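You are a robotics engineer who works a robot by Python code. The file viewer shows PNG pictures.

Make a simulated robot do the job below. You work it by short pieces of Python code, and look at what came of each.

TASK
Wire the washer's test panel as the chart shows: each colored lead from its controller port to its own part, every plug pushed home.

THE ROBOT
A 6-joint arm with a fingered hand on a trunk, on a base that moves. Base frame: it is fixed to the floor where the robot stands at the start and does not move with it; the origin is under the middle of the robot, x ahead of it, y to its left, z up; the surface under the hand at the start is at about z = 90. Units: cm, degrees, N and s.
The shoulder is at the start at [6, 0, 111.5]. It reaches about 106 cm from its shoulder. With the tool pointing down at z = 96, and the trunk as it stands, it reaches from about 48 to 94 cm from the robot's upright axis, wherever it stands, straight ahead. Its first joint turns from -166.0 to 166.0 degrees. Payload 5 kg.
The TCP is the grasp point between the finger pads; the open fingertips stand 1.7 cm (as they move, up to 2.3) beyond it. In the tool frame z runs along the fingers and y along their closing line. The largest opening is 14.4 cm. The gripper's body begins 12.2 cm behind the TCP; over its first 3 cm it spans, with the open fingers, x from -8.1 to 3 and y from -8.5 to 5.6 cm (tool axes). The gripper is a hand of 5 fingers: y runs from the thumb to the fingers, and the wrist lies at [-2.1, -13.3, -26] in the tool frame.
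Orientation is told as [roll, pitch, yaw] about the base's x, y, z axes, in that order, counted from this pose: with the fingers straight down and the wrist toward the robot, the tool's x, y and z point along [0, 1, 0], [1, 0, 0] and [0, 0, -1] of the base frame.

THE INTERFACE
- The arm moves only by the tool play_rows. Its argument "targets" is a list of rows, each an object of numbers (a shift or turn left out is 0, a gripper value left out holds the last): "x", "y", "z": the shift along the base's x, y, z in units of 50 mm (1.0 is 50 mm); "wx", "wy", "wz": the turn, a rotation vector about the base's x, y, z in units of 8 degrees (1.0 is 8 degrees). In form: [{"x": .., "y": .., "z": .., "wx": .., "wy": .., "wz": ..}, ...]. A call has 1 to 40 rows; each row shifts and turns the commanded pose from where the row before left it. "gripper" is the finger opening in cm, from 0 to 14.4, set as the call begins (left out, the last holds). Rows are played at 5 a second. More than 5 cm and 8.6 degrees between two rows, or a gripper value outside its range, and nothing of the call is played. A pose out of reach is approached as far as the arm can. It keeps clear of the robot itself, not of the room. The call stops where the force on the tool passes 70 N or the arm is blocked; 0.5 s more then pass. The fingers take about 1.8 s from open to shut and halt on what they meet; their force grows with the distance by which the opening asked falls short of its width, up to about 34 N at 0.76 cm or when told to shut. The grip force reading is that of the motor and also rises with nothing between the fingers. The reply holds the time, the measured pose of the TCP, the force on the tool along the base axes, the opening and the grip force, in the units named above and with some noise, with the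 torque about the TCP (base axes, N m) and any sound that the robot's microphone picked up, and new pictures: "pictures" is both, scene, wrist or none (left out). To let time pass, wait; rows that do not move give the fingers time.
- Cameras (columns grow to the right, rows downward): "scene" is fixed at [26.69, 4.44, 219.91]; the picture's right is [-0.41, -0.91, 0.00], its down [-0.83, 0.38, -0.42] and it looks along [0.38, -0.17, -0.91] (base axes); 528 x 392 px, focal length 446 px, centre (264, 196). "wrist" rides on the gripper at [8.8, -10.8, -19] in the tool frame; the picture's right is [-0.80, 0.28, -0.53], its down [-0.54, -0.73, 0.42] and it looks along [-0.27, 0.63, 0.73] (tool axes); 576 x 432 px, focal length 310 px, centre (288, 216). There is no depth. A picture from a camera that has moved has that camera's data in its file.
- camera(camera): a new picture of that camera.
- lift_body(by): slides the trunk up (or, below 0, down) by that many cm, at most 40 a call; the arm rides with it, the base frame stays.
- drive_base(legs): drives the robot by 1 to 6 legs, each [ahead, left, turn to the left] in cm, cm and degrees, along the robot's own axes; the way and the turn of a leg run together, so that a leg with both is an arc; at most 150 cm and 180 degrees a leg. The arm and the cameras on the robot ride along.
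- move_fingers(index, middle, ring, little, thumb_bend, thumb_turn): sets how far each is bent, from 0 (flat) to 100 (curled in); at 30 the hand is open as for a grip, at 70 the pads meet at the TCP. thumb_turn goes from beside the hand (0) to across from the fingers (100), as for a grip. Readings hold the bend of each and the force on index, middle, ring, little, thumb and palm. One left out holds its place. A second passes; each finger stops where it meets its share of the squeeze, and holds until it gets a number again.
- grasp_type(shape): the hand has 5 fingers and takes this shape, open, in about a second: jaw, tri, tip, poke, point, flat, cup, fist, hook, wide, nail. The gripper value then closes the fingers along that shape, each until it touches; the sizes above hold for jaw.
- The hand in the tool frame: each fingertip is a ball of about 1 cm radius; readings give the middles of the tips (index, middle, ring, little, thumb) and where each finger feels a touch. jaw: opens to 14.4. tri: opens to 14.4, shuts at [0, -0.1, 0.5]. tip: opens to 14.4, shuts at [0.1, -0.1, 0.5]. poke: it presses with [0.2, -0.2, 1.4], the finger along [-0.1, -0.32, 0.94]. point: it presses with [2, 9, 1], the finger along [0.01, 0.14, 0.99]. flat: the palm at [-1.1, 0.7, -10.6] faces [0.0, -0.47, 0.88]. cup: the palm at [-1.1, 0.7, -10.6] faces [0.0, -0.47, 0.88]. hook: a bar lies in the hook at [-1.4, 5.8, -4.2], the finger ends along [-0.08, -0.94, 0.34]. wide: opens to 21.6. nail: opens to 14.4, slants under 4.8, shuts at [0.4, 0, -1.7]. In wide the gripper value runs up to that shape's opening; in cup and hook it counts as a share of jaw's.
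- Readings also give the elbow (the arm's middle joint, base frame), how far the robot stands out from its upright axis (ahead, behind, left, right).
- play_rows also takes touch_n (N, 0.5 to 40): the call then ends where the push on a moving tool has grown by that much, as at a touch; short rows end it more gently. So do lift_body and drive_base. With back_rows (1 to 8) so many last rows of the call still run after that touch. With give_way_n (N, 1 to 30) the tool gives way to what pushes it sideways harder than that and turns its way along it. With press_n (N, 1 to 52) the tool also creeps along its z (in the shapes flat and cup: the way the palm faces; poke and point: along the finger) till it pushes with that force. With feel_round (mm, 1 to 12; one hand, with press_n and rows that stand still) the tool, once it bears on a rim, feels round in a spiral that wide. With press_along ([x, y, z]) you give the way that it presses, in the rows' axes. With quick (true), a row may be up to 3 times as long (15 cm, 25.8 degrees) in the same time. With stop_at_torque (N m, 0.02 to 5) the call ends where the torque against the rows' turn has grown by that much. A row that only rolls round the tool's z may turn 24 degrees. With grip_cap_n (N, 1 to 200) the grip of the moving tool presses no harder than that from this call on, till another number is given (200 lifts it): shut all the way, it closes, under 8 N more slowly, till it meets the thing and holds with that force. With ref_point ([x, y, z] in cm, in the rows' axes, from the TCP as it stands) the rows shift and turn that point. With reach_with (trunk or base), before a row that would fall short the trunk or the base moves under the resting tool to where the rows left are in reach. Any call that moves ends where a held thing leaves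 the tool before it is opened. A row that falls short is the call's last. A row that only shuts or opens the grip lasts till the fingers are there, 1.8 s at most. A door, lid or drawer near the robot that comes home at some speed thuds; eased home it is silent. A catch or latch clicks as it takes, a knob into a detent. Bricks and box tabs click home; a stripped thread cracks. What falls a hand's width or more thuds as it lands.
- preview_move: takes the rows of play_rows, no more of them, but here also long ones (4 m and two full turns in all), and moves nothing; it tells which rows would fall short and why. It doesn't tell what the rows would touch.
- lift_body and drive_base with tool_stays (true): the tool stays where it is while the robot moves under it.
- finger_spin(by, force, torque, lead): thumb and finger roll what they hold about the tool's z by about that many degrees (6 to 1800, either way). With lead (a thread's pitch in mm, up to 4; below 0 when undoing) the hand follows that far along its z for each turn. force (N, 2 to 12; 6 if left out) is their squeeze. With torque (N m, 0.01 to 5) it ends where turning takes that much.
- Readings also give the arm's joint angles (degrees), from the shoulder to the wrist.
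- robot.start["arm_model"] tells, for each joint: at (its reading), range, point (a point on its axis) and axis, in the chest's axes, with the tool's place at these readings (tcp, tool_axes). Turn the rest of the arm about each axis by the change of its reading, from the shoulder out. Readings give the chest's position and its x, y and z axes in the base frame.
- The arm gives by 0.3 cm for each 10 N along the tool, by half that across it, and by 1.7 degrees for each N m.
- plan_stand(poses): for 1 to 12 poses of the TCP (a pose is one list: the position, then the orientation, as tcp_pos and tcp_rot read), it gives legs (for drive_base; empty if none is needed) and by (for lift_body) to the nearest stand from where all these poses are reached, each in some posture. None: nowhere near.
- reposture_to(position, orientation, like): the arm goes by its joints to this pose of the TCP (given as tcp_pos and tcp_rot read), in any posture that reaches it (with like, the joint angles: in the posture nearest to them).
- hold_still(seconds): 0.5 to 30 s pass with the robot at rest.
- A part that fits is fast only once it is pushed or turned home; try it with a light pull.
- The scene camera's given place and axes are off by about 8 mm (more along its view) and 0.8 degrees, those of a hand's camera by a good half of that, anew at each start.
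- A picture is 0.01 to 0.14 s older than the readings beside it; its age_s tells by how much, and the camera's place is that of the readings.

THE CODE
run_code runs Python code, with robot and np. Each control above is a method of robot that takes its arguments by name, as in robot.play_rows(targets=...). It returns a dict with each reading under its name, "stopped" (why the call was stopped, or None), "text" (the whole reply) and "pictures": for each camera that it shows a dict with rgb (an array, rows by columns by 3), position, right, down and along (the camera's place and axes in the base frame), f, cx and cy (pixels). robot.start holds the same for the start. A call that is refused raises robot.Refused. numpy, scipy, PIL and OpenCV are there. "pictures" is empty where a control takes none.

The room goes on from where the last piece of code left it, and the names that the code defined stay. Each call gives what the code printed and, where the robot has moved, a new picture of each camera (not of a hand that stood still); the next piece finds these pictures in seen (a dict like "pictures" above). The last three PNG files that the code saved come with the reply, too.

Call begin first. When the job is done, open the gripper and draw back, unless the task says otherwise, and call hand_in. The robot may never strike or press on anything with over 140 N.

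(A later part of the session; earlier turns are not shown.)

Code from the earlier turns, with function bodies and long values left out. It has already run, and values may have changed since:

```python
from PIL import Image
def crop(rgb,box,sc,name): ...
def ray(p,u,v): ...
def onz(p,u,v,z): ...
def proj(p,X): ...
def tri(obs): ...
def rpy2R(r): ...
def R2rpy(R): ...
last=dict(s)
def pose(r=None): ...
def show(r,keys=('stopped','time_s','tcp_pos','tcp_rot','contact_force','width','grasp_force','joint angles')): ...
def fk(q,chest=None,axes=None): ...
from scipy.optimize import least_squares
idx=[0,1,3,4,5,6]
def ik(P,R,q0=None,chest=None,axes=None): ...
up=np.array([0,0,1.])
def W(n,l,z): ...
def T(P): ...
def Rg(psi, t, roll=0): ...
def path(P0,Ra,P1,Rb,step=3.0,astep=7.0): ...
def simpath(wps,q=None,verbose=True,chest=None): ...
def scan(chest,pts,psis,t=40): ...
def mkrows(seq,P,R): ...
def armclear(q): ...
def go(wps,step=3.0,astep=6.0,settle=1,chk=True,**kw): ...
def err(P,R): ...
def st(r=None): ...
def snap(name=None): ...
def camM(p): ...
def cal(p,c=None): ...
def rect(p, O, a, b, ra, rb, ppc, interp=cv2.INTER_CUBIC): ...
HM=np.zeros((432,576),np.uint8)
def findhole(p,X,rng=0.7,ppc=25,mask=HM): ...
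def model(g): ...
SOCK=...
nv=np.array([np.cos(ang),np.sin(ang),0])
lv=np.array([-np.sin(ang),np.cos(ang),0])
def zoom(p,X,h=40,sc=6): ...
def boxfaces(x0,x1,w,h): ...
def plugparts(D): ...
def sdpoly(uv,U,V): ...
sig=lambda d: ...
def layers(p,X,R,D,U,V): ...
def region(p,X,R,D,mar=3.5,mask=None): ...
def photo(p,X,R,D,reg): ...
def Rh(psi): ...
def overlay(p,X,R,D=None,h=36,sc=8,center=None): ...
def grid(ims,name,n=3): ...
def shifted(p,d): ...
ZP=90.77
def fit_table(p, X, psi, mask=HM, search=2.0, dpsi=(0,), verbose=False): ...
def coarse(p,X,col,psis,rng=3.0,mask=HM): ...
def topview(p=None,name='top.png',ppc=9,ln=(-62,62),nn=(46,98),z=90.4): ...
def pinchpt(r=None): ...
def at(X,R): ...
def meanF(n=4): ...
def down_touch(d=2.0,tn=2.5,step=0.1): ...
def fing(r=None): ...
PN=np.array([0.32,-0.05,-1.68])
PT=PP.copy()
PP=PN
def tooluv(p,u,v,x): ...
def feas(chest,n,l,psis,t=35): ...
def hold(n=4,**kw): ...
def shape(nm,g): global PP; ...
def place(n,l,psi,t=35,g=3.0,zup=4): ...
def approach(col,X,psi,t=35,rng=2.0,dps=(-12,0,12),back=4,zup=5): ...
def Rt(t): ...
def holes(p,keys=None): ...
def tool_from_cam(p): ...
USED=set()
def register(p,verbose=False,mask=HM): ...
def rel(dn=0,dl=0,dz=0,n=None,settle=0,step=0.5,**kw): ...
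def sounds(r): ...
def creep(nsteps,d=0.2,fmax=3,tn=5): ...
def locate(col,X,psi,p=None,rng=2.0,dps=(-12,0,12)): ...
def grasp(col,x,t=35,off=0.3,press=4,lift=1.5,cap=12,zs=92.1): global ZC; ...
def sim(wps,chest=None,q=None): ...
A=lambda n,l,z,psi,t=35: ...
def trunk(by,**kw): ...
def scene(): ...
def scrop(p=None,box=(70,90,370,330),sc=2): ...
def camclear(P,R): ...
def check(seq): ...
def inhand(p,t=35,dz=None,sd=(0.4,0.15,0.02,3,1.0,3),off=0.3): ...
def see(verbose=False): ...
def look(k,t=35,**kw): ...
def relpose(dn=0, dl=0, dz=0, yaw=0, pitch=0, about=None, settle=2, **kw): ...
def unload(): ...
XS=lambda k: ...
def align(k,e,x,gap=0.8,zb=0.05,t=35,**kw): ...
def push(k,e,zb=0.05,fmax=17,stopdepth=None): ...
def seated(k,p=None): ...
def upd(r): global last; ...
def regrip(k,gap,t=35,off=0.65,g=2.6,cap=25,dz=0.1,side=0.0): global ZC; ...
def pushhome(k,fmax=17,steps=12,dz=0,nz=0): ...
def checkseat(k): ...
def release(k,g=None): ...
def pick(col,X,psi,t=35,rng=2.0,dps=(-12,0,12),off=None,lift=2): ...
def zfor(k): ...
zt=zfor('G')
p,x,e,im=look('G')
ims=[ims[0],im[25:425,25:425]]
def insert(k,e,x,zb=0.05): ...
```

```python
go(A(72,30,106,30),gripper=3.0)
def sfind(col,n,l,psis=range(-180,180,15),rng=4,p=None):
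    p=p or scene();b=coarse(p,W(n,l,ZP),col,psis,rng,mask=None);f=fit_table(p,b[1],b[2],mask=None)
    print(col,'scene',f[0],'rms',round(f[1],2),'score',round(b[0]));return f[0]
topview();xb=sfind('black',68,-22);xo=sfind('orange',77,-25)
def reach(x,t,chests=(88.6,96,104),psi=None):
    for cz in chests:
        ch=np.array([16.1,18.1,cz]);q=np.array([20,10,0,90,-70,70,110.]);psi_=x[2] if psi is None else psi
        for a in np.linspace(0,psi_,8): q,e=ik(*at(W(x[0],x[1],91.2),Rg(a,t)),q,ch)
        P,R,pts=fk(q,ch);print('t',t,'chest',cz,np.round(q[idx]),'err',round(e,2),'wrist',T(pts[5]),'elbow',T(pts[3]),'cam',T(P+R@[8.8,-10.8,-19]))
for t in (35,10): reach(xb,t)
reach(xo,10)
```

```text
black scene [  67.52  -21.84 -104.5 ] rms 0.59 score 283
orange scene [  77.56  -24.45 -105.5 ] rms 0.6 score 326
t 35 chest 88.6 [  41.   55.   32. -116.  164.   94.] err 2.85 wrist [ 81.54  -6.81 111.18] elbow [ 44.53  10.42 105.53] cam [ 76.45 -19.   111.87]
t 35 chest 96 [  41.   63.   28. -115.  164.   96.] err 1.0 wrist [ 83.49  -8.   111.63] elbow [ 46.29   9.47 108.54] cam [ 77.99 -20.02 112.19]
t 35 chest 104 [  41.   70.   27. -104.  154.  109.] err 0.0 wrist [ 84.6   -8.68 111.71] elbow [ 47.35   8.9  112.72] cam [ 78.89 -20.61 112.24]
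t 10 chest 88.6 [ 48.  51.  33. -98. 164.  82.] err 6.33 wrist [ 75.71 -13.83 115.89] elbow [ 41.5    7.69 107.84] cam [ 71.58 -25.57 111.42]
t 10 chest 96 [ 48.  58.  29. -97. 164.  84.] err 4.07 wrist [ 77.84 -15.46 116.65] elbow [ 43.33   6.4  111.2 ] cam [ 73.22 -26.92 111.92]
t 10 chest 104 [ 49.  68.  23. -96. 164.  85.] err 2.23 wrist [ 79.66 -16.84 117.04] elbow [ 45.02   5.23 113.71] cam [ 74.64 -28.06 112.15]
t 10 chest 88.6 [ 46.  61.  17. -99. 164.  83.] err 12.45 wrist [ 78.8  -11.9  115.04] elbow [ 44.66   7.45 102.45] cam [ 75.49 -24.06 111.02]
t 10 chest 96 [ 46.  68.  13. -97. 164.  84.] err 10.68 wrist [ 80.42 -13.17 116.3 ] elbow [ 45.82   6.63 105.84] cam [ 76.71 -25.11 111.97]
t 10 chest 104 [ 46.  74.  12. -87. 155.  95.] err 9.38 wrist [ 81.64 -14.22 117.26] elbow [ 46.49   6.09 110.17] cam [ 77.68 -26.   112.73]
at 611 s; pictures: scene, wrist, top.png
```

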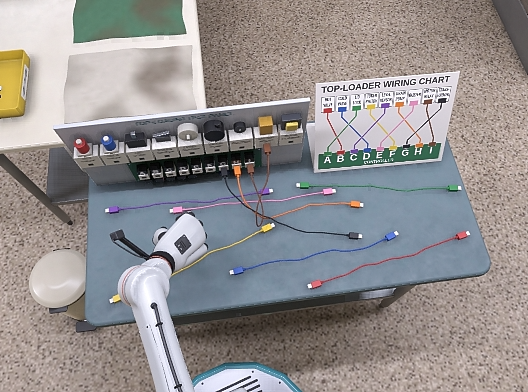

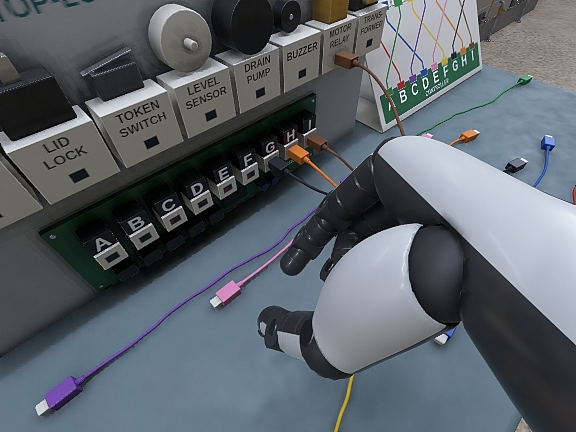

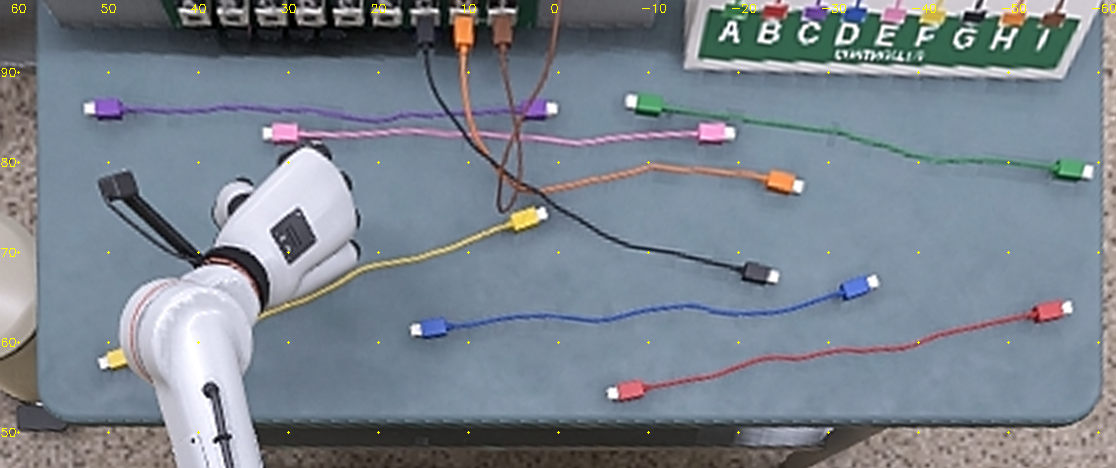

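```python
for t in (10,25):
    print(t);sim([A(66,0,104,70,t),A(67.5,-22,97,75,t),A(67.5,-22,91.3,75,t),A(69,-17,93,120,t),A(69,-15,92,150,t),A(69,-15,92,170,t)])
go([A(68,10,106,50),A(66,-8,102,60)],step=2.5,settle=2)
p=see();grid([zoom(p,W(77,5,93),70,5)],'a.png')
```

```text
10
[ 66.   0. 104.] q [ 52.  -2.  90.   1.  70. -37.] err 0.0 m5 53 jump 9
[ 67.5 -22.   97. ] q [ 69.  28.  60.   8.  81. -63.] err 0.0 m5 70 jump 4
[ 67.5 -22.   91.3] q [ 69.  28.  69.  13.  72. -65.] err 0.0 m5 72 jump 3
[ 69. -17.  93.] q [  66.   50.   31.   -4.  123. -113.] err 0.0 m5 76 jump 6
[ 69. -15.  92.] q [  62.   62.   12.  -34.  162. -160.] err 2.69 m5 130 jump 12
[ 69. -15.  92.] q [  59.   53.   28.  -34.  154. -172.] err 6.23 m5 154 jump 6
25
[ 66.   0. 104.] q [ 60.   1.  90.  16.  76. -46.] err 0.0 m5 49 jump 10
[ 67.5 -22.   97. ] q [ 73.  37.  50.  13.  95. -66.] err 0.0 m5 78 jump 6
[ 67.5 -22.   91.3] q [ 73.  36.  60.  18.  87. -68.] err 0.0 m5 87 jump 4
[ 69. -17.  93.] q [  67.   63.   12.  -12.  145. -114.] err 3.06 m5 91 jump 11
[ 69. -15.  92.] q [  62.   59.   21.  -36.  164. -156.] err 7.21 m5 148 jump 7
[ 69. -15.  92.] q [  57.   53.   30.  -45.  162. -172.] err 10.56 m5 162 jump 4
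at 616 s; pictures: scene, wrist, a.png
```

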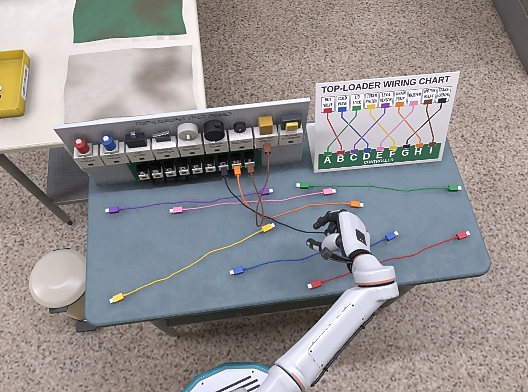

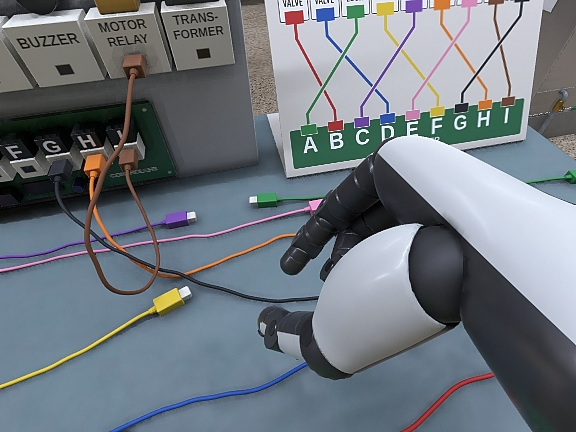

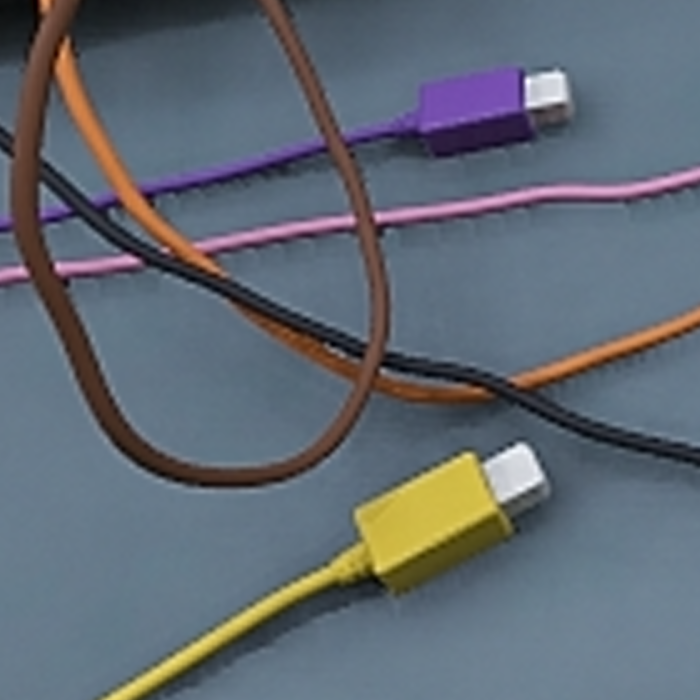

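```python
def rpick(col,xs,t=0,lift=1.5,skew=0):
    ph=xs[2]+180;ph=(ph+180)%360-180;X=W(xs[0],xs[1],ZP)
    go(at(X+up*5-Rh(ph)[:,0]*4.5,Rg(ph,t)),gripper=2.9 if PP is PN else 3.0)
    x,rm,sc_,p=locate(col,X,xs[2],dps=(-8,0,8));print(col,'at',x,round(rm,2),round(sc_))
    im=overlay(p,W(x[0],x[1],ZP),Rh(x[2]),h=40,sc=5)
    ph=(x[2]+360)%360-180
    grasp(col,[x[0],x[1],ph+skew],t,off=-0.1,press=4,lift=lift,cap=12 if PP is PT else 18)
    return x,im
x,im=rpick('black',xb);ims=[im]
go([A(69,-20,93,105,0),A(70,-18,92.8,135,0)],step=1,astep=4);fing()
place(70,-18,135,t=0,g=3.0,zup=6)
go([A(66,-14,100,90,10),A(66,-12,100,30,30)]);xb=sfind('black',70,-18)
reach(xb,35);grid(ims,'a.png')
```

```text
black at [  67.51  -21.9  -104.41] 0.59 410
touch z 91.23 closed z 91.22 [-0.1  -0.02]
w 1.37 gf 12.6 ff [15.3, 0.0, 0.0, 0.0, 12.2, 0.0] tips [0.13, 1.61, 0.54] [-0.09, -1.68, 0.37] touch [[0.27, 1.12, 0.83], None, None, None, [0.08, -0.9, 0.41]] None
w 1.37 gf 11.8 ff [11.5, 0.0, 0.0, 0.1, 11.6, 0.0] tips [0.18, 1.56, 0.59] [-0.09, -1.68, 0.37] touch [[0.16, 0.96, 0.5], None, None, None, [0.0, -0.84, 0.38]] None
w 1.36 gf 11.9 ff [11.4, 0.0, 0.0, 0.1, 11.4, 0.1] tips [0.18, 1.56, 0.59] [-0.09, -1.68, 0.37] touch [[0.11, 0.85, 0.43], None, None, None, [-0.04, -0.86, 0.39]] None
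placed at [ 69.99 -18.05  91.21] False
Traceback (most recent call last):
  File "code69", line 12, in <module>
    place(70,-18,135,t=0,g=3.0,zup=6)
    ~~~~~^^^^^^^^^^^^^^^^^^^^^^^^^^^^
  File "code26", line 9, in place
    hold(5,gripper=g);P,R=pose();go((P+up*zup,R),step=1.5)
                                 ~~^^^^^^^^^^^^^^^^^^^^^^^
  File "code9", line 30, in go
    if c['err']>0.3 or c['clear']<8 or c['jump']>35: raise RuntimeError(f'path check failed {c}')
                                                     ^^^^^^^^^^^^^^^^^^^^^^^^^^^^^^^^^^^^^^^^^^^^
RuntimeError: path check failed {'err': np.float64(1.05), 'clear': np.float64(18.0), 'jump': 14, 'm5': 127, 'q': array([  65.,   57.,   12.,  -13.,  138., -133.]), 'cam': np.float64(35.3)}
at 640 s; pictures: scene, wrist
```

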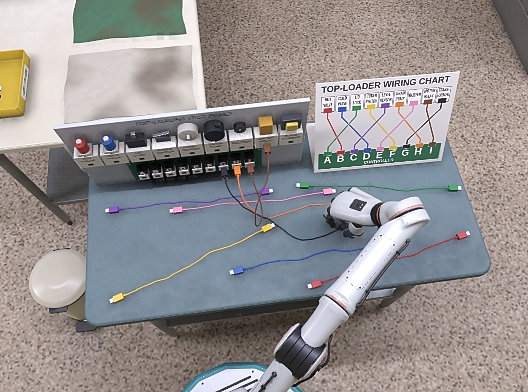

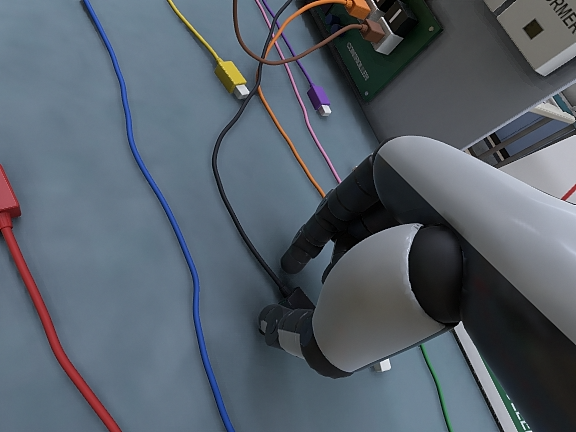

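```python
trunk(6)
go([A(66,-14,100,90,10),A(64,-6,102,50,30)]);st();print(last['chest position'])
xb=sfind('black',70,-18)
reach(xb,35,chests=(94.6,100));topview();
```

```text
t 645.7 TCP [ 63.96  -6.26 102.65] F [ 0.36 -0.52  0.2 ] w 3.08 gf 0.1 q [ 65.  -3. 107.  27.  55. -34.] stop None
[15.98, 18.07, 94.65]
black scene [  71.58  -13.41 -124.46] rms 1.47 score 426
t 35 chest 94.6 [  37.   56.   39. -100.  164.  122.] err 7.64 wrist [ 84.01  -2.33 111.74] elbow [ 45.52  12.39 111.27] cam [ 75.58 -12.53 111.65]
t 35 chest 100 [ 37.  62.  35. -99. 164. 123.] err 6.24 wrist [ 85.34  -3.1  112.17] elbow [ 46.92  11.74 113.36] cam [ 76.69 -13.11 112.13]
at 646 s; pictures: scene, wrist, top.png
```

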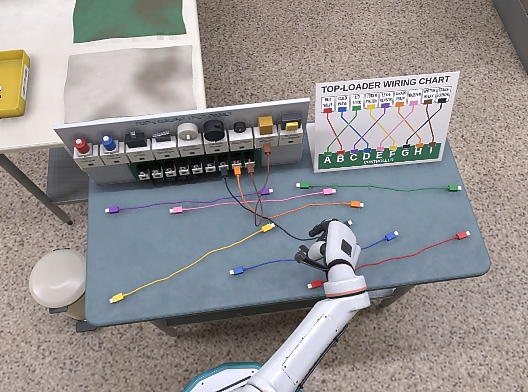

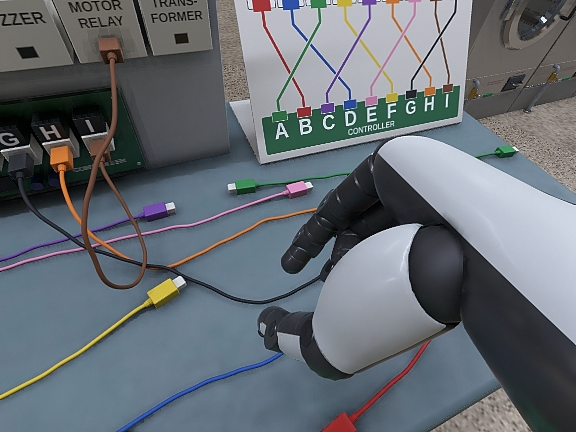

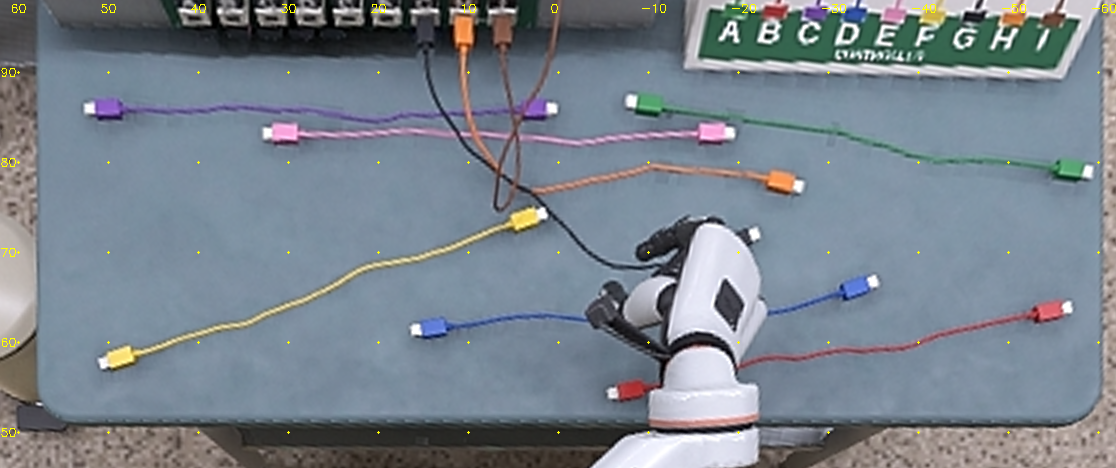

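```python
go(A(66,-27,99,90,10),settle=2)
x,rm,sc_,p=locate('black',W(71.3,-20,ZP),-75,dps=(-24,-12,0,12,24));print(x,rm,sc_);xb=x
sim([A(x[0],x[1],91.3,x[2]+180,0),A(70,-14,93,130,0),A(70,-8,93,160,0),A(70,-7,91.3,175,0)])
sim([A(x[0],x[1],91.3,x[2]+180,-15),A(70,-14,93,130,-15),A(70,-8,93,160,-15),A(70,-7,91.3,175,-15)])
```

```text
[ 70.97 -19.81 -68.69] 0.5903879974818097 457.2854
[ 70.97 -19.81  91.3 ] q [  65.   38.   60.   12.   85. -104.] err 0.0 m5 85 jump 4
[ 70. -14.  93.] q [  63.   37.   60.    7.   99. -122.] err 0.0 m5 88 jump 4
[70. -8. 93.] q [  57.   43.   51.   -8.  124. -152.] err 0.0 m5 102 jump 4
[70.  -7.  91.3] q [  55.   48.   43.  -21.  138. -172.] err 0.0 m5 127 jump 5
[ 70.97 -19.81  91.3 ] q [  63.   26.   79.   21.   62. -107.] err 0.0 m5 62 jump 6
[ 70. -14.  93.] q [  62.   24.   80.   19.   76. -127.] err 0.0 m5 65 jump 4
[70. -8. 93.] q [  59.   29.   73.    8.  101. -156.] err 0.0 m5 79 jump 4
[70.  -7.  91.3] q [  58.   35.   66.   -0.  113. -172.] err 0.05 m5 104 jump 4
at 649 s; pictures: scene, wrist
```

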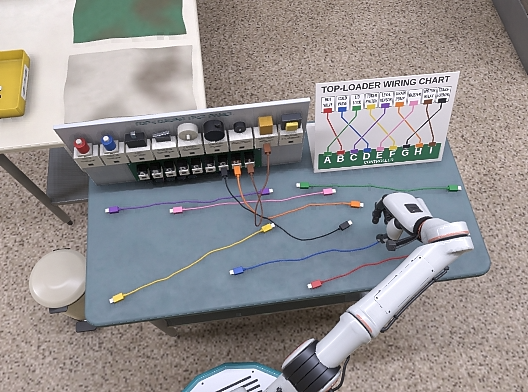

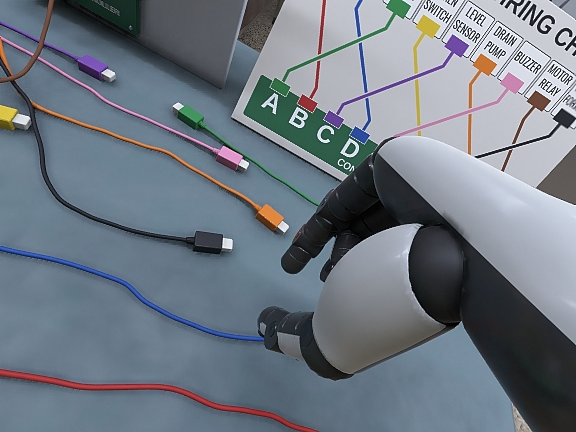

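```python
go(A(66,-20,104,70,20));shape('nail',2.9)
reach(xb,35,chests=(94.6,))
sim([A(64,-14,104,20,35),A(66,-14,100,-30,35),A(69.5,-16,96,-69,35),A(71,-19.8,91.2,-69,35)])
```

```text
t 35 chest 94.6 [ 37.  40.  69. -80. 103. 128.] err 0.0 wrist [ 77.55  -0.11 109.72] elbow [ 40.15  14.34 119.2 ] cam [ 79.9  -13.12 110.25]
[ 64. -14. 104.] q [ 63.  -5. 111.  16.  32.  10.] err 0.0 m5 32 jump 9
[ 66. -14. 100.] q [ 39.   4. 107. -71.  63. 120.] err 0.0 m5 27 jump 14
[ 69.5 -16.   96. ] q [ 34.  33.  73. -82. 109. 125.] err 0.0 m5 68 jump 5
[ 71.  -19.8  91.2] q [ 37.  40.  69. -81. 103. 128.] err 0.0 m5 103 jump 2
at 655 s; pictures: scene, wrist
```

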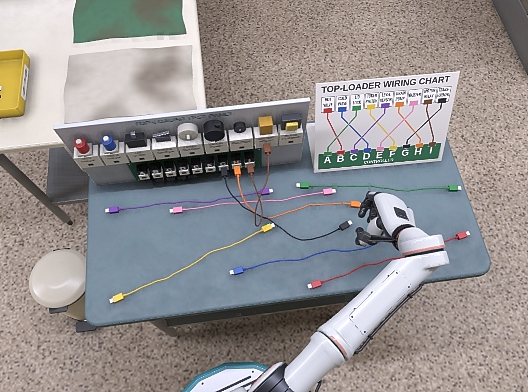

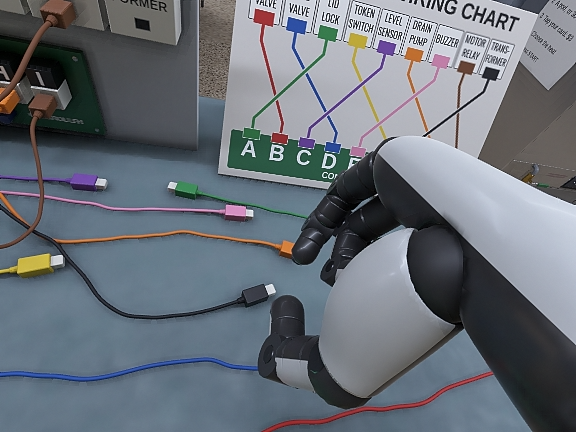

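```python
go([A(64,-14,104,20,35),A(66,-15,100,-30,35)],step=2.5,astep=5)
x,im=pick('black',W(xb[0],xb[1],ZP),xb[2]);ims=[im]
zt=zfor(9)
go([A(70,-18,100,-45),A(72,-12,109,-15),A(78,-5.4,zt,0),A(85.5,-5.4,zt,0)],step=1.5,astep=4,settle=3);st();fing()
p,x,e,im=look(9);grid([ims[0],im[25:425,25:425]],'a.png')
```

```text
black at [ 71.26 -19.87 -67.9 ] rms 0.61 score 412
touch z 91.22 closed z 91.09 [-0.12 -0.14]
w 1.28 gf 22.0 ff [19.9, 0.1, 0.0, 0.1, 20.2, 0.1] tips [0.49, 1.55, -1.6] [0.43, -1.72, -1.87] touch [[0.12, 0.89, -1.27], None, None, None, [0.01, -1.12, -1.4]] None
w 1.23 gf 9.9 ff [8.8, 0.0, 0.0, 0.0, 8.8, 0.0] tips [0.45, 1.37, -1.65] [0.28, -1.92, -1.79] touch [[0.47, 0.81, -1.59], None, None, None, [0.25, -0.98, -1.73]] None
on table [ 0.57  0.08 -0.32  1.14 -0.41  2.84]
t 681.1 TCP [ 86.17  -5.52 108.32] F [ 0.31  0.15 -0.19] w 1.2 gf 9.5 q [ 32.  18.  76. -52.  58.  85.] stop None
w 1.2 gf 9.5 ff [8.6, 0.0, 0.1, 0.0, 8.5, 0.0] tips [0.45, 1.37, -1.65] [0.32, -1.8, -1.74] touch [[0.42, 0.83, -1.61], None, None, None, [0.39, -0.97, -1.82]] None
inhand [ 0.61  0.08 -0.38 -0.5  -2.83  1.88] | nose-sock [-2.8  -0.    0.07] | axis [1.76 2.89] | cam-read [ 0.09 -0.05 -0.05] | ff 8.3 8.4
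at 682 s; pictures: scene, wrist, a.png
```

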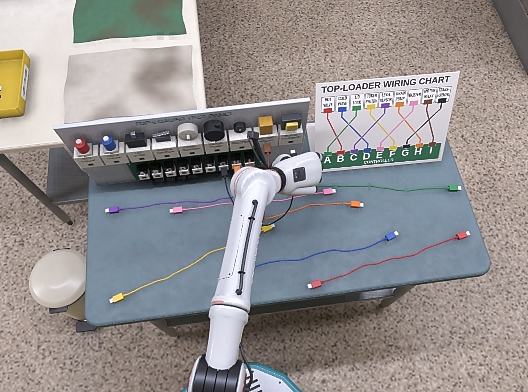

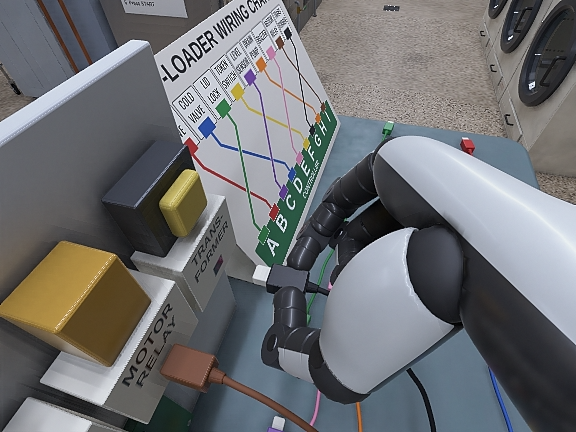

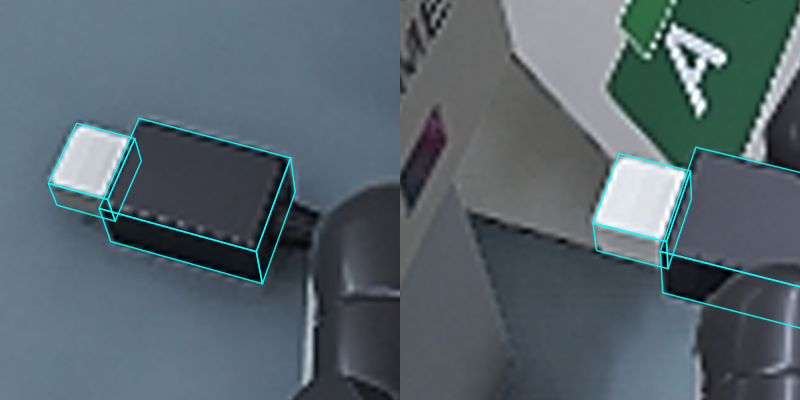

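```python
def register(p,verbose=False,mask=HM):
    ob=[]
    for k in SOCK:
        if k in USED: continue
        h=findhole(p,SOCK[k],rng=0.8,mask=mask)
        if h: ob.append((SOCK[k],h[0]))
    if len(ob)<1:
        if verbose: print('reg none')
        return tool_from_cam(p),0,np.zeros(6)
    f=lambda c:np.r_[np.concatenate([proj(cal(p,np.r_[c,0,0]),X)-uv for X,uv in ob])/.12,c[:3]/.12,c[3:]/.002]
    oo=least_squares(f,np.zeros(6),loss='soft_l1',x_scale='jac');q=cal(p,np.r_[oo.x,0,0])
    if verbose: print('reg',len(ob),T(q['position']-p['position']))
    return tool_from_cam(q),len(ob),oo.x
for uv in ((271,348),(270,367),(276,327),(300,376)):
    print(uv,[tooluv(p,*uv,xx) for xx in (1.5,0.4,-0.7)])
S=T(SOCK[9]);im=zoom(p,pinchpt()+lv*4,70,5).copy();grid([im],'a.png')
```

```text
(271, 348) [array([ 1.5 , -5.55, -3.52]), array([ 0.4 , -4.82, -1.24]), array([-0.7 , -4.09,  1.04])]
(270, 367) [array([ 1.5 , -6.57, -4.09]), array([ 0.4 , -5.99, -1.89]), array([-0.7 , -5.41,  0.31])]
(276, 327) [array([ 1.5 , -4.32, -3.31]), array([ 0.4 , -3.42, -0.99]), array([-0.7 , -2.51,  1.32])]
(300, 376) [array([ 1.5 , -7.13, -7.03]), array([ 0.4 , -6.63, -5.26]), array([-0.7 , -6.13, -3.49])]
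at 682 s; pictures: a.png
```

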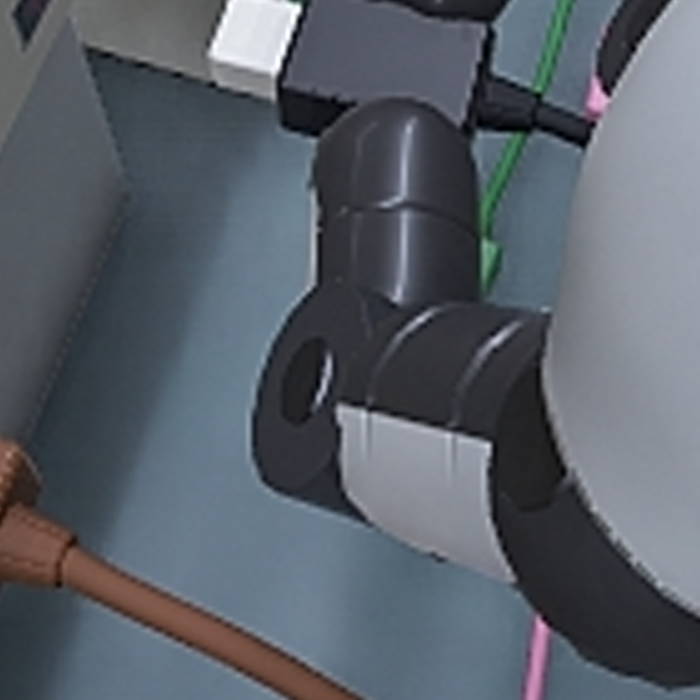

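```python
def release(k,g=None):
    low=isinstance(k,str)
    g=g or (2.3 if PP is PN else (2.15 if low else 2.6))
    unload()
    if low and PP is PT: rel(0,0.25,0,n=3,settle=3,gripper=g)
    else: rel(0,0,0.1,n=3,settle=3,gripper=g)
    if max(last['finger forces'])>1: fing()
    r=rel(-0.4,0.05,1.8,step=.5,touch_n=5)
    if r['stopped']: print('release',r['stopped'])
    rel(-2.5,0.8,3,step=1.2);USED.add(k)
def checkseat(k):
    S=T(SOCK[k]);go(A(83,S[1]+4,S[2]+(4 if isinstance(k,str) else 5.5),10),settle=2);p=see();return seated(k,p)
insert(9,e,x)
```

```text
reg 1 [ 0.02 -0.01  0.01]
inhand [ 0.61  0.06 -0.4   0.02 -1.98  1.99] | nose-sock [-0.77 -0.07 -0.18] | axis [0.79 1.85] | cam-read [-0.07 -0.12 -0.04] | ff 8.5 8.5
-0.1:-0.5/0.4/-0.2 | 0.1:0.1/-0.1/0.0 | 0.3:0.8/0.2/-0.4 | 0.5:2.5/-0.4/-0.6 | 0.7:4.4/0.2/-0.1
-> partial snap False [ 88.94  -5.43 110.12]
w 1.21 gf 22.2 ff [18.6, 0.0, 0.0, 0.0, 18.1, 0.0] tips [0.42, 1.54, -1.61] [0.32, -1.87, -1.74] touch [[0.22, 0.81, -1.16], None, None, None, [0.07, -1.08, -1.4]] None
   [heard: snap at 694.3]
0.2:5.2/-0.2/-0.9 z0.65 | 0.4:7.8/-0.1/-1.3 z0.62 | 0.6:10.7/-0.2/-1.7 z0.65 | 0.8:12.4/0.1/-1.3 z0.65 | 1.0:12.2/-0.1/-1.3 z0.63 | 1.2:11.6/-0.1/-2.1 z0.62 | 1.4:14.6/1.6/-2.6 z0.53
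-> home snap True [-1.65 -0.13  0.53]
w 1.28 gf 22.2 ff [18.8, 0.0, 0.0, 0.1, 20.7, 0.1] tips [0.52, 1.52, -1.68] [0.26, -1.91, -1.79] touch [[0.11, 0.76, -1.2], None, None, None, [-0.01, -0.95, -1.3]] None
unloaded [-1.11  0.67 -0.45] [ 89.75  -5.54 109.88]
w 2.09 gf 0.1 ff [0.0, 0.1, 0.0, 0.0, 2.8, 0.1] tips [0.5, 1.91, -1.61] [0.42, -2.39, -1.86] touch [None, None, None, None, [-0.26, -6.5, -2.11]] None
socket 9 gap -0.04
at 704 s; pictures: scene, wrist, a.png
```

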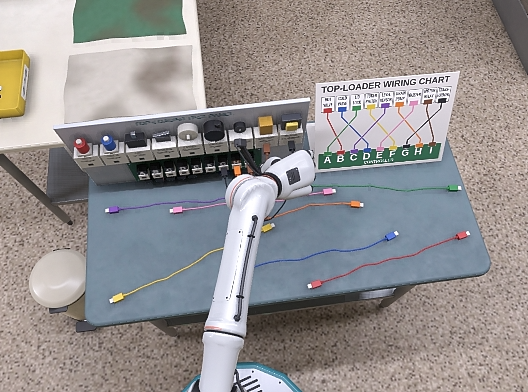

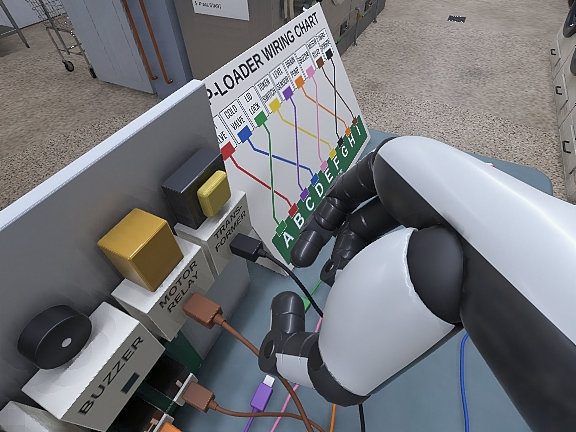

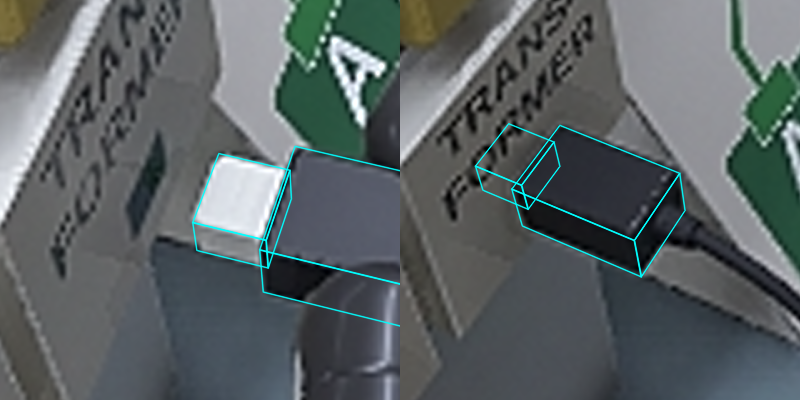

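```python
go([A(74,0,116,15),A(66,12,108,50),A(66,12,104,60)],step=2.5,settle=2);st()
p=see();print(seated(8,p).shape);Image.fromarray(zoom(p,W(80,8,95),110,3)).save('a.png')
go([A(60,38,104,80)],step=2.5);topview();
```

```text
t 708.0 TCP [ 66.46  12.8  102.52] F [0.3  0.01 0.06] w 2.32 gf 0.2 q [ 47. -14. 120.  32.  48. -28.] stop None
socket 8 gap 0.04
(400, 400, 3)
at 711 s; pictures: scene, wrist, a.png, top.png
```

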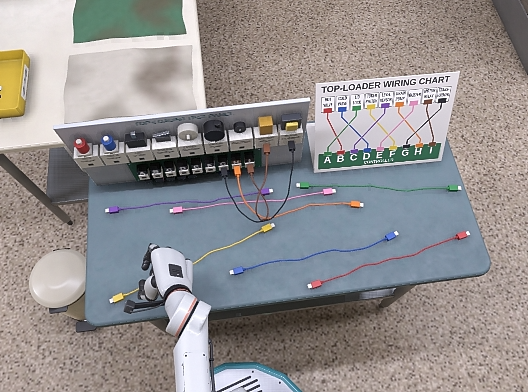

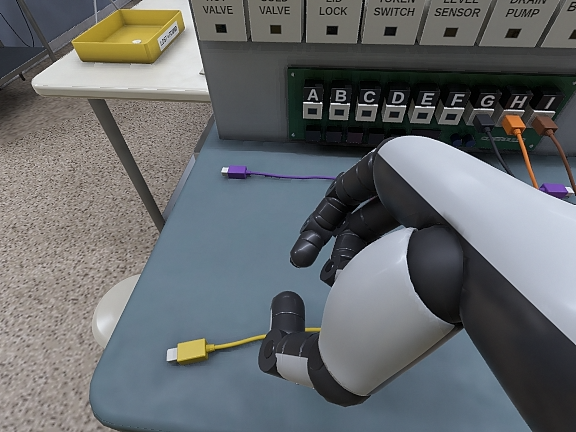

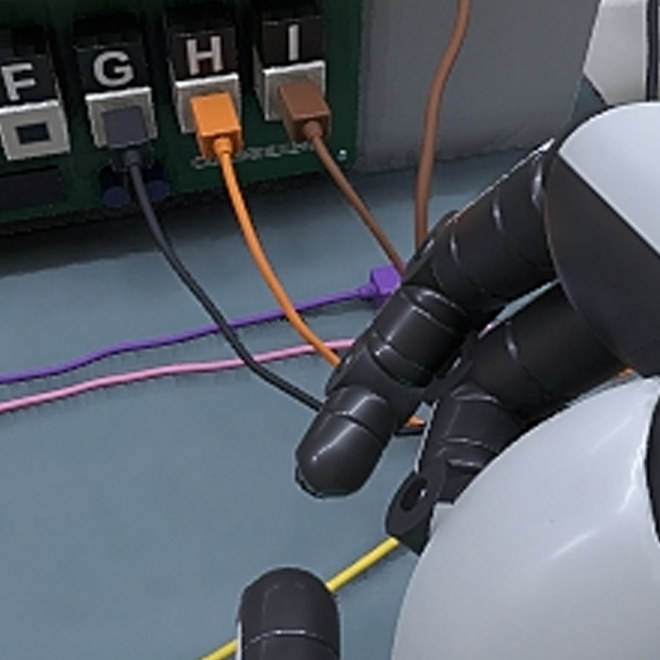

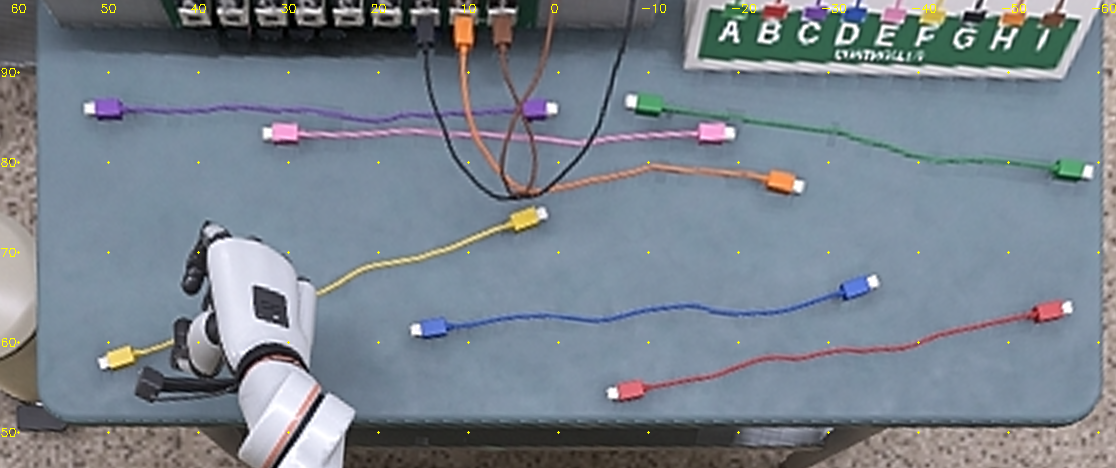

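```python
xs=sfind('yellow',58.3,48.7,range(90,121,10))
x,im=pick('yellow',W(xs[0],xs[1],ZP),xs[2],off=0.3)
go([A(56,51,100,108),A(55.5,52,111,110)],step=1.2);fing()
xt=sfind('yellow',70,14,range(-100,-49,10),rng=6)
```

```text
yellow scene [ 58.12  48.37 107.86] rms 0.73 score 275
yellow at [ 58.13  48.46 107.66] rms 0.6 score 435
touch z 91.08 closed z 91.03 [ 0.11 -0.07]
w 1.24 gf 21.7 ff [16.6, 0.0, 0.0, 0.0, 17.7, 0.1] tips [0.4, 1.5, -1.61] [0.26, -1.81, -1.81] touch [[0.18, 0.86, -1.3], None, None, None, [0.13, -1.12, -1.43]] None
w 1.18 gf 9.8 ff [8.9, 0.1, 0.0, 0.0, 8.8, 0.0] tips [0.47, 1.61, -1.56] [0.33, -1.77, -1.83] touch [[0.43, 0.9, -1.64], None, None, None, [0.35, -1.02, -1.8]] None
on table [ 0.35  0.11 -0.25  1.84  0.62  1.79]
w 1.24 gf 10.4 ff [9.1, 0.0, 0.1, 0.1, 9.0, 0.1] tips [0.36, 1.48, -1.62] [0.48, -1.91, -1.77] touch [[0.4, 0.74, -1.57], None, None, None, [0.47, -0.99, -1.88]] None
yellow scene [ 69.47  14.24 -69.37] rms 0.74 score 276
at 730 s; pictures: scene, wrist
```

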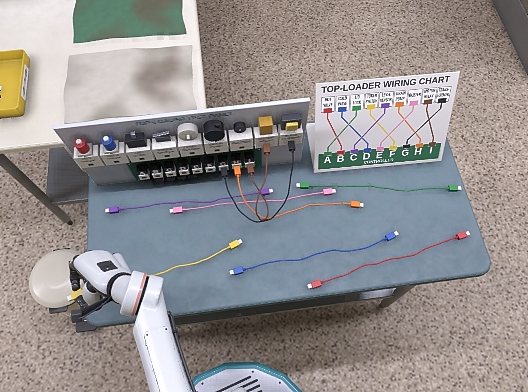

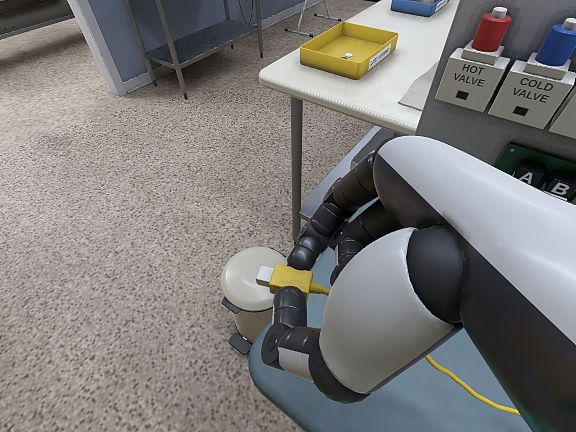

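```python
go([A(57,51,100,125),A(58,50.5,94,125)],step=1.2)
place(58.5,50.3,122,g=2.9,zup=6)
go(A(62,40,104,70));shape('tip',3.0)
xt=sfind('yellow',70,13,range(-120,-39,10),rng=5);xh=sfind('yellow',58,51,range(90,151,10))
reach(xt,35,chests=(94.65,));topview();
```

```text
placed at [58.63 50.12 91.12] True
yellow scene [ 71.9    6.4  -55.26] rms 0.73 score 102
yellow scene [59.08 47.5  80.58] rms 1.09 score 35
t 35 chest 94.65 [ 12.  24.  90. -79. 108. 137.] err 0.0 wrist [ 73.08  27.93 111.71] elbow [ 34.27  25.03 125.27] cam [ 78.39  15.82 112.24]
at 749 s; pictures: scene, wrist, top.png
```

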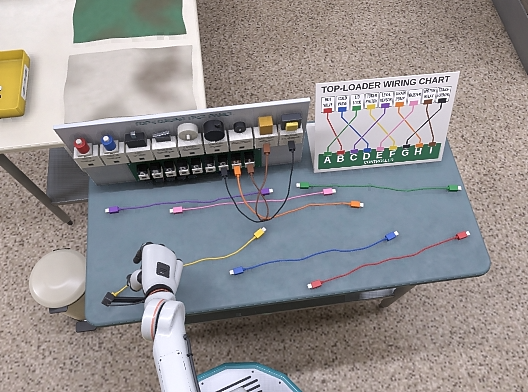

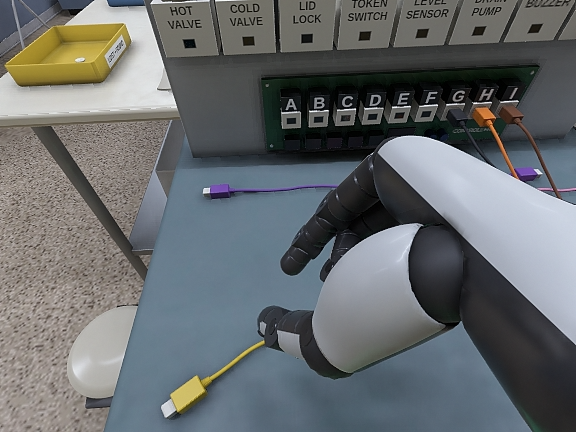

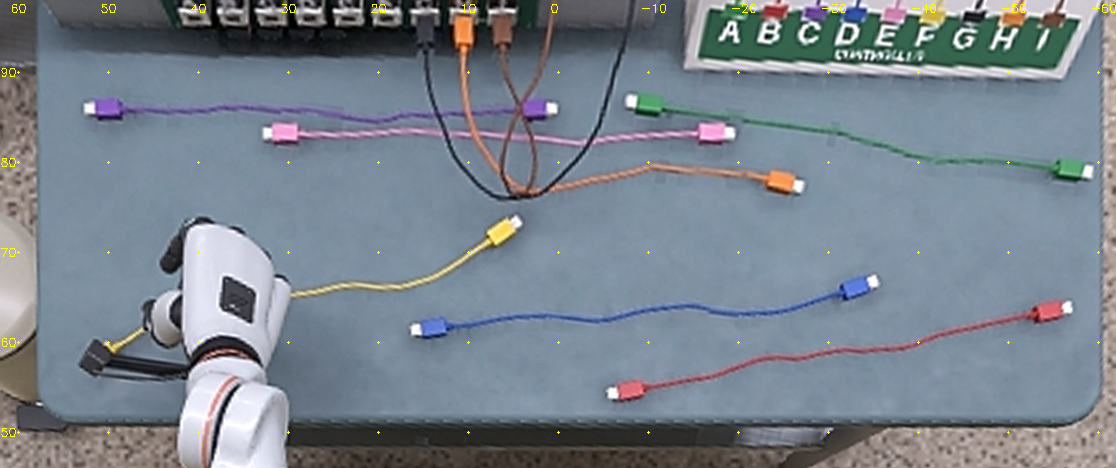

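```python
sim([A(62,25,104,20),A(64,15,100,-30),A(69.6,9.6,96,-55)])
trunk(-4,tool_stays=True)
go([A(62,25,104,20),A(64,15,100,-30)],step=2.5,astep=5)
x,im=approach('yellow',W(72.2,6.2,ZP),-55)
p=see();grid([im,zoom(p,W(75,7,91),50,4)],'a.png')
```

```text
[ 62.  25. 104.] q [ -1. -30. 129. -63.  64. 101.] err 0.0 m5 33 jump 8
[ 64.  15. 100.] q [  0.  -4. 113. -80. 101. 128.] err 0.0 m5 67 jump 4
[69.6  9.6 96. ] q [  8.  19.  91. -82. 116. 132.] err 0.0 m5 103 jump 4
Traceback (most recent call last):
  File "code79", line 5, in <module>
    x,im=approach('yellow',W(72.2,6.2,ZP),-55)
         ~~~~~~~~^^^^^^^^^^^^^^^^^^^^^^^^^^^^^
  File "code26", line 14, in approach
    x,rm,sc_,p=locate(col,X,psi,rng=rng,dps=dps);print(col,'at',x,'rms',round(rm,2),'score',round(sc_))
               ~~~~~~^^^^^^^^^^^^^^^^^^^^^^^^^^^
  File "code38", line 8, in locate
    return f[0],f[1],b[0],p
           ~^^^
TypeError: 'NoneType' object is not subscriptable
at 752 s; pictures: scene, wrist
```

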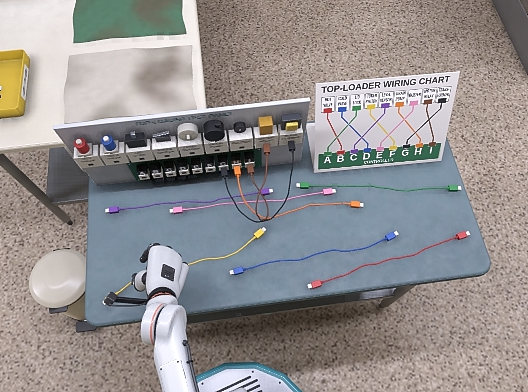

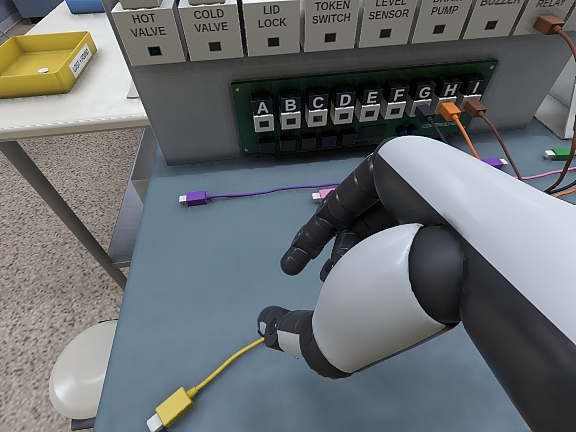

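```python
print(last['text']);print(T(pinchpt()))
P,R=pose();rows=mkrows(path(P,R,*A(62,25,104,20),2.5,5),P,R)
pv=robot.preview_move(targets=rows);print(pv['text'] if isinstance(pv,dict) else pv)
```

```text
time_s: 751.9
tcp_pos: [70.77, 20.33, 102.76]
tcp_rot: [35.2, -0.3, -40.8]
contact_force: [0.1, -1.0, -0.5]
mean force: [0.32, 0.09, 0.16]
moment: [-0.01, -0.01, -0.01]
width: 2.78
grasp_force: 0.1
shape: tip
bend: [62.0, 93.0, 95.0, 96.0, 62.0, 100.0]
finger forces: [0.0, 0.0, 0.1, 0.1, 0.0, 0.0]
fingertips: [[0.03, 2.41, 0.61], [-1.32, -0.59, -6.62], [-3.49, -0.98, -7.92], [-5.21, -1.07, -8.77], [-0.04, -2.59, 0.41]]
joint angles: [3.2, -28.6, 0.0, 125.2, -10.7, 39.4, 39.8]
elbow: [8.5, 18.64, 123.69]
joints allow a turn about the tool's z of: [210.0, 0.0]
trunk travel left (down, up): [-31.6, 27.4]
robot x, y, heading: [16.04, 18.14, 0.1]
stands out: [58.8, 31.9, 31.9, 31.9]
chest position: [16.07, 18.11, 90.66]
chest axes: [[1.0, -0.0014, -0.0001], [0.0014, 1.0, -0.0004], [0.0001, 0.0004, 1.0]]
[ 62.39  39.56 102.33]
would fall short: row 1, 2, 3, 4, 5, 6, 7, 8, 9, 10 (row 1: the arm would meet the robot's body; short by 1.5 cm and 5.0 degrees; the last pose is in reach with the trunk moved by 5.0 cm; with reach_with the robot looks for a place from which the rows are in reach)
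fingertips at the last pose, as now bent (base frame): [[66.7, 4.3, 104.0], [61.3, 6.9, 109.2], [58.7, 7.2, 109.0], [56.8, 7.1, 108.7], [66.2, 9.3, 104.2]]
at 752 s; pictures: scene, wrist
```

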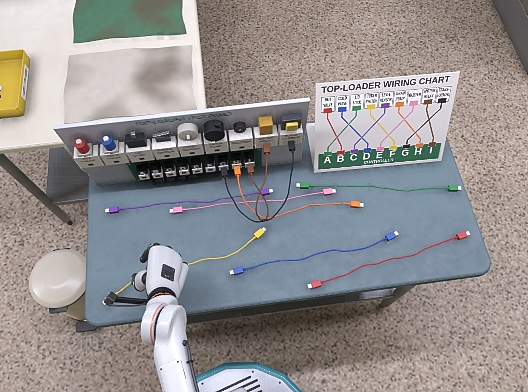

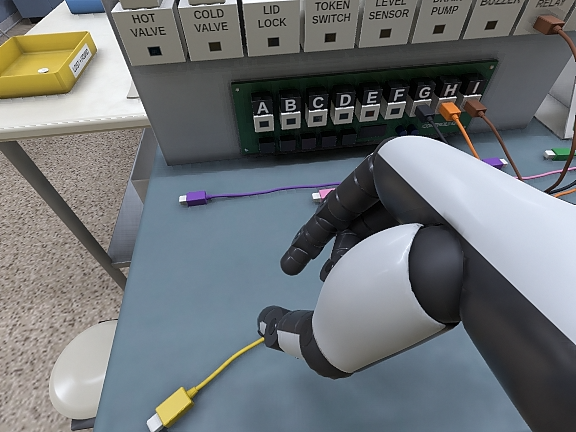

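```python
def check(seq):
    q=np.array(last['joint angles'],float);em=0;mc=99;jump=0;m5=999;q2=99
    for p,rr in seq:
        qn,e=ik(p,rr,q);jump=max(jump,np.abs(qn-q).max());q=qn;em=max(em,e);mc=min(mc,armclear(q));m5=min(m5,abs(q[5]));q2=min(q2,q[1])
    cc=min(camclear(*s_) for s_ in seq)
    return dict(err=round(float(em),2),clear=round(float(mc),1),jump=round(jump),m5=round(m5),q2=round(q2),cam=round(float(cc),1),q=np.round(q[idx]))
def go(wps,step=3.0,astep=6.0,settle=1,chk=True,**kw):
    if isinstance(wps,tuple): wps=[wps]
    P,R=pose();seq=[];p0,r0=P,R
    for p1,r1 in wps:
        r1=r0 if r1 is None else r1; p1=p0 if p1 is None else np.array(p1,float)
        seq+=path(p0,r0,p1,r1,step,astep);p0,r0=p1,r1
    if chk and (len(seq)>3):
        c=check(seq)
        if c['err']>0.3 or c['clear']<8 or c['jump']>35 or c['cam']<3.2 or c['q2']<min(-26,last['joint angles'][1]-0.5): raise RuntimeError(f'path check failed {c}')
    rows=mkrows(seq,P,R)+[{'x':0}]*settle;done=0
    while rows:
        part,rows=rows[:40],rows[40:];done+=len(part)
        r=upd(robot.play_rows(targets=part,**kw))
        if r['stopped']:
            raise RuntimeError('STOPPED '+r['stopped'])
        e=err(*seq[min(done,len(seq))-1])
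        if np.linalg.norm(e[:3])>1.0 or np.linalg.norm(e[3:])>3: raise RuntimeError(f'fell short {e}')
    return r
try: go(A(67,37,102,65))
except RuntimeError as ex: print(ex)
print(err(*A(67,37,102,65)))
go([A(70,30,103,45),A(68,20,102,0),A(67,14,100,-35)],step=2.5,astep=5)
x,im=approach('yellow',W(72.2,6.2,ZP),-55)
p=see();grid([im,zoom(p,W(75,7,91),50,4)],'a.png')
```

```text
[-0.08 -0.02 -0.06  0.08  0.18 -0.26]
yellow at [ 72.01   6.33 -54.95] rms 0.74 score 445
at 761 s; pictures: scene, wrist, a.png
```

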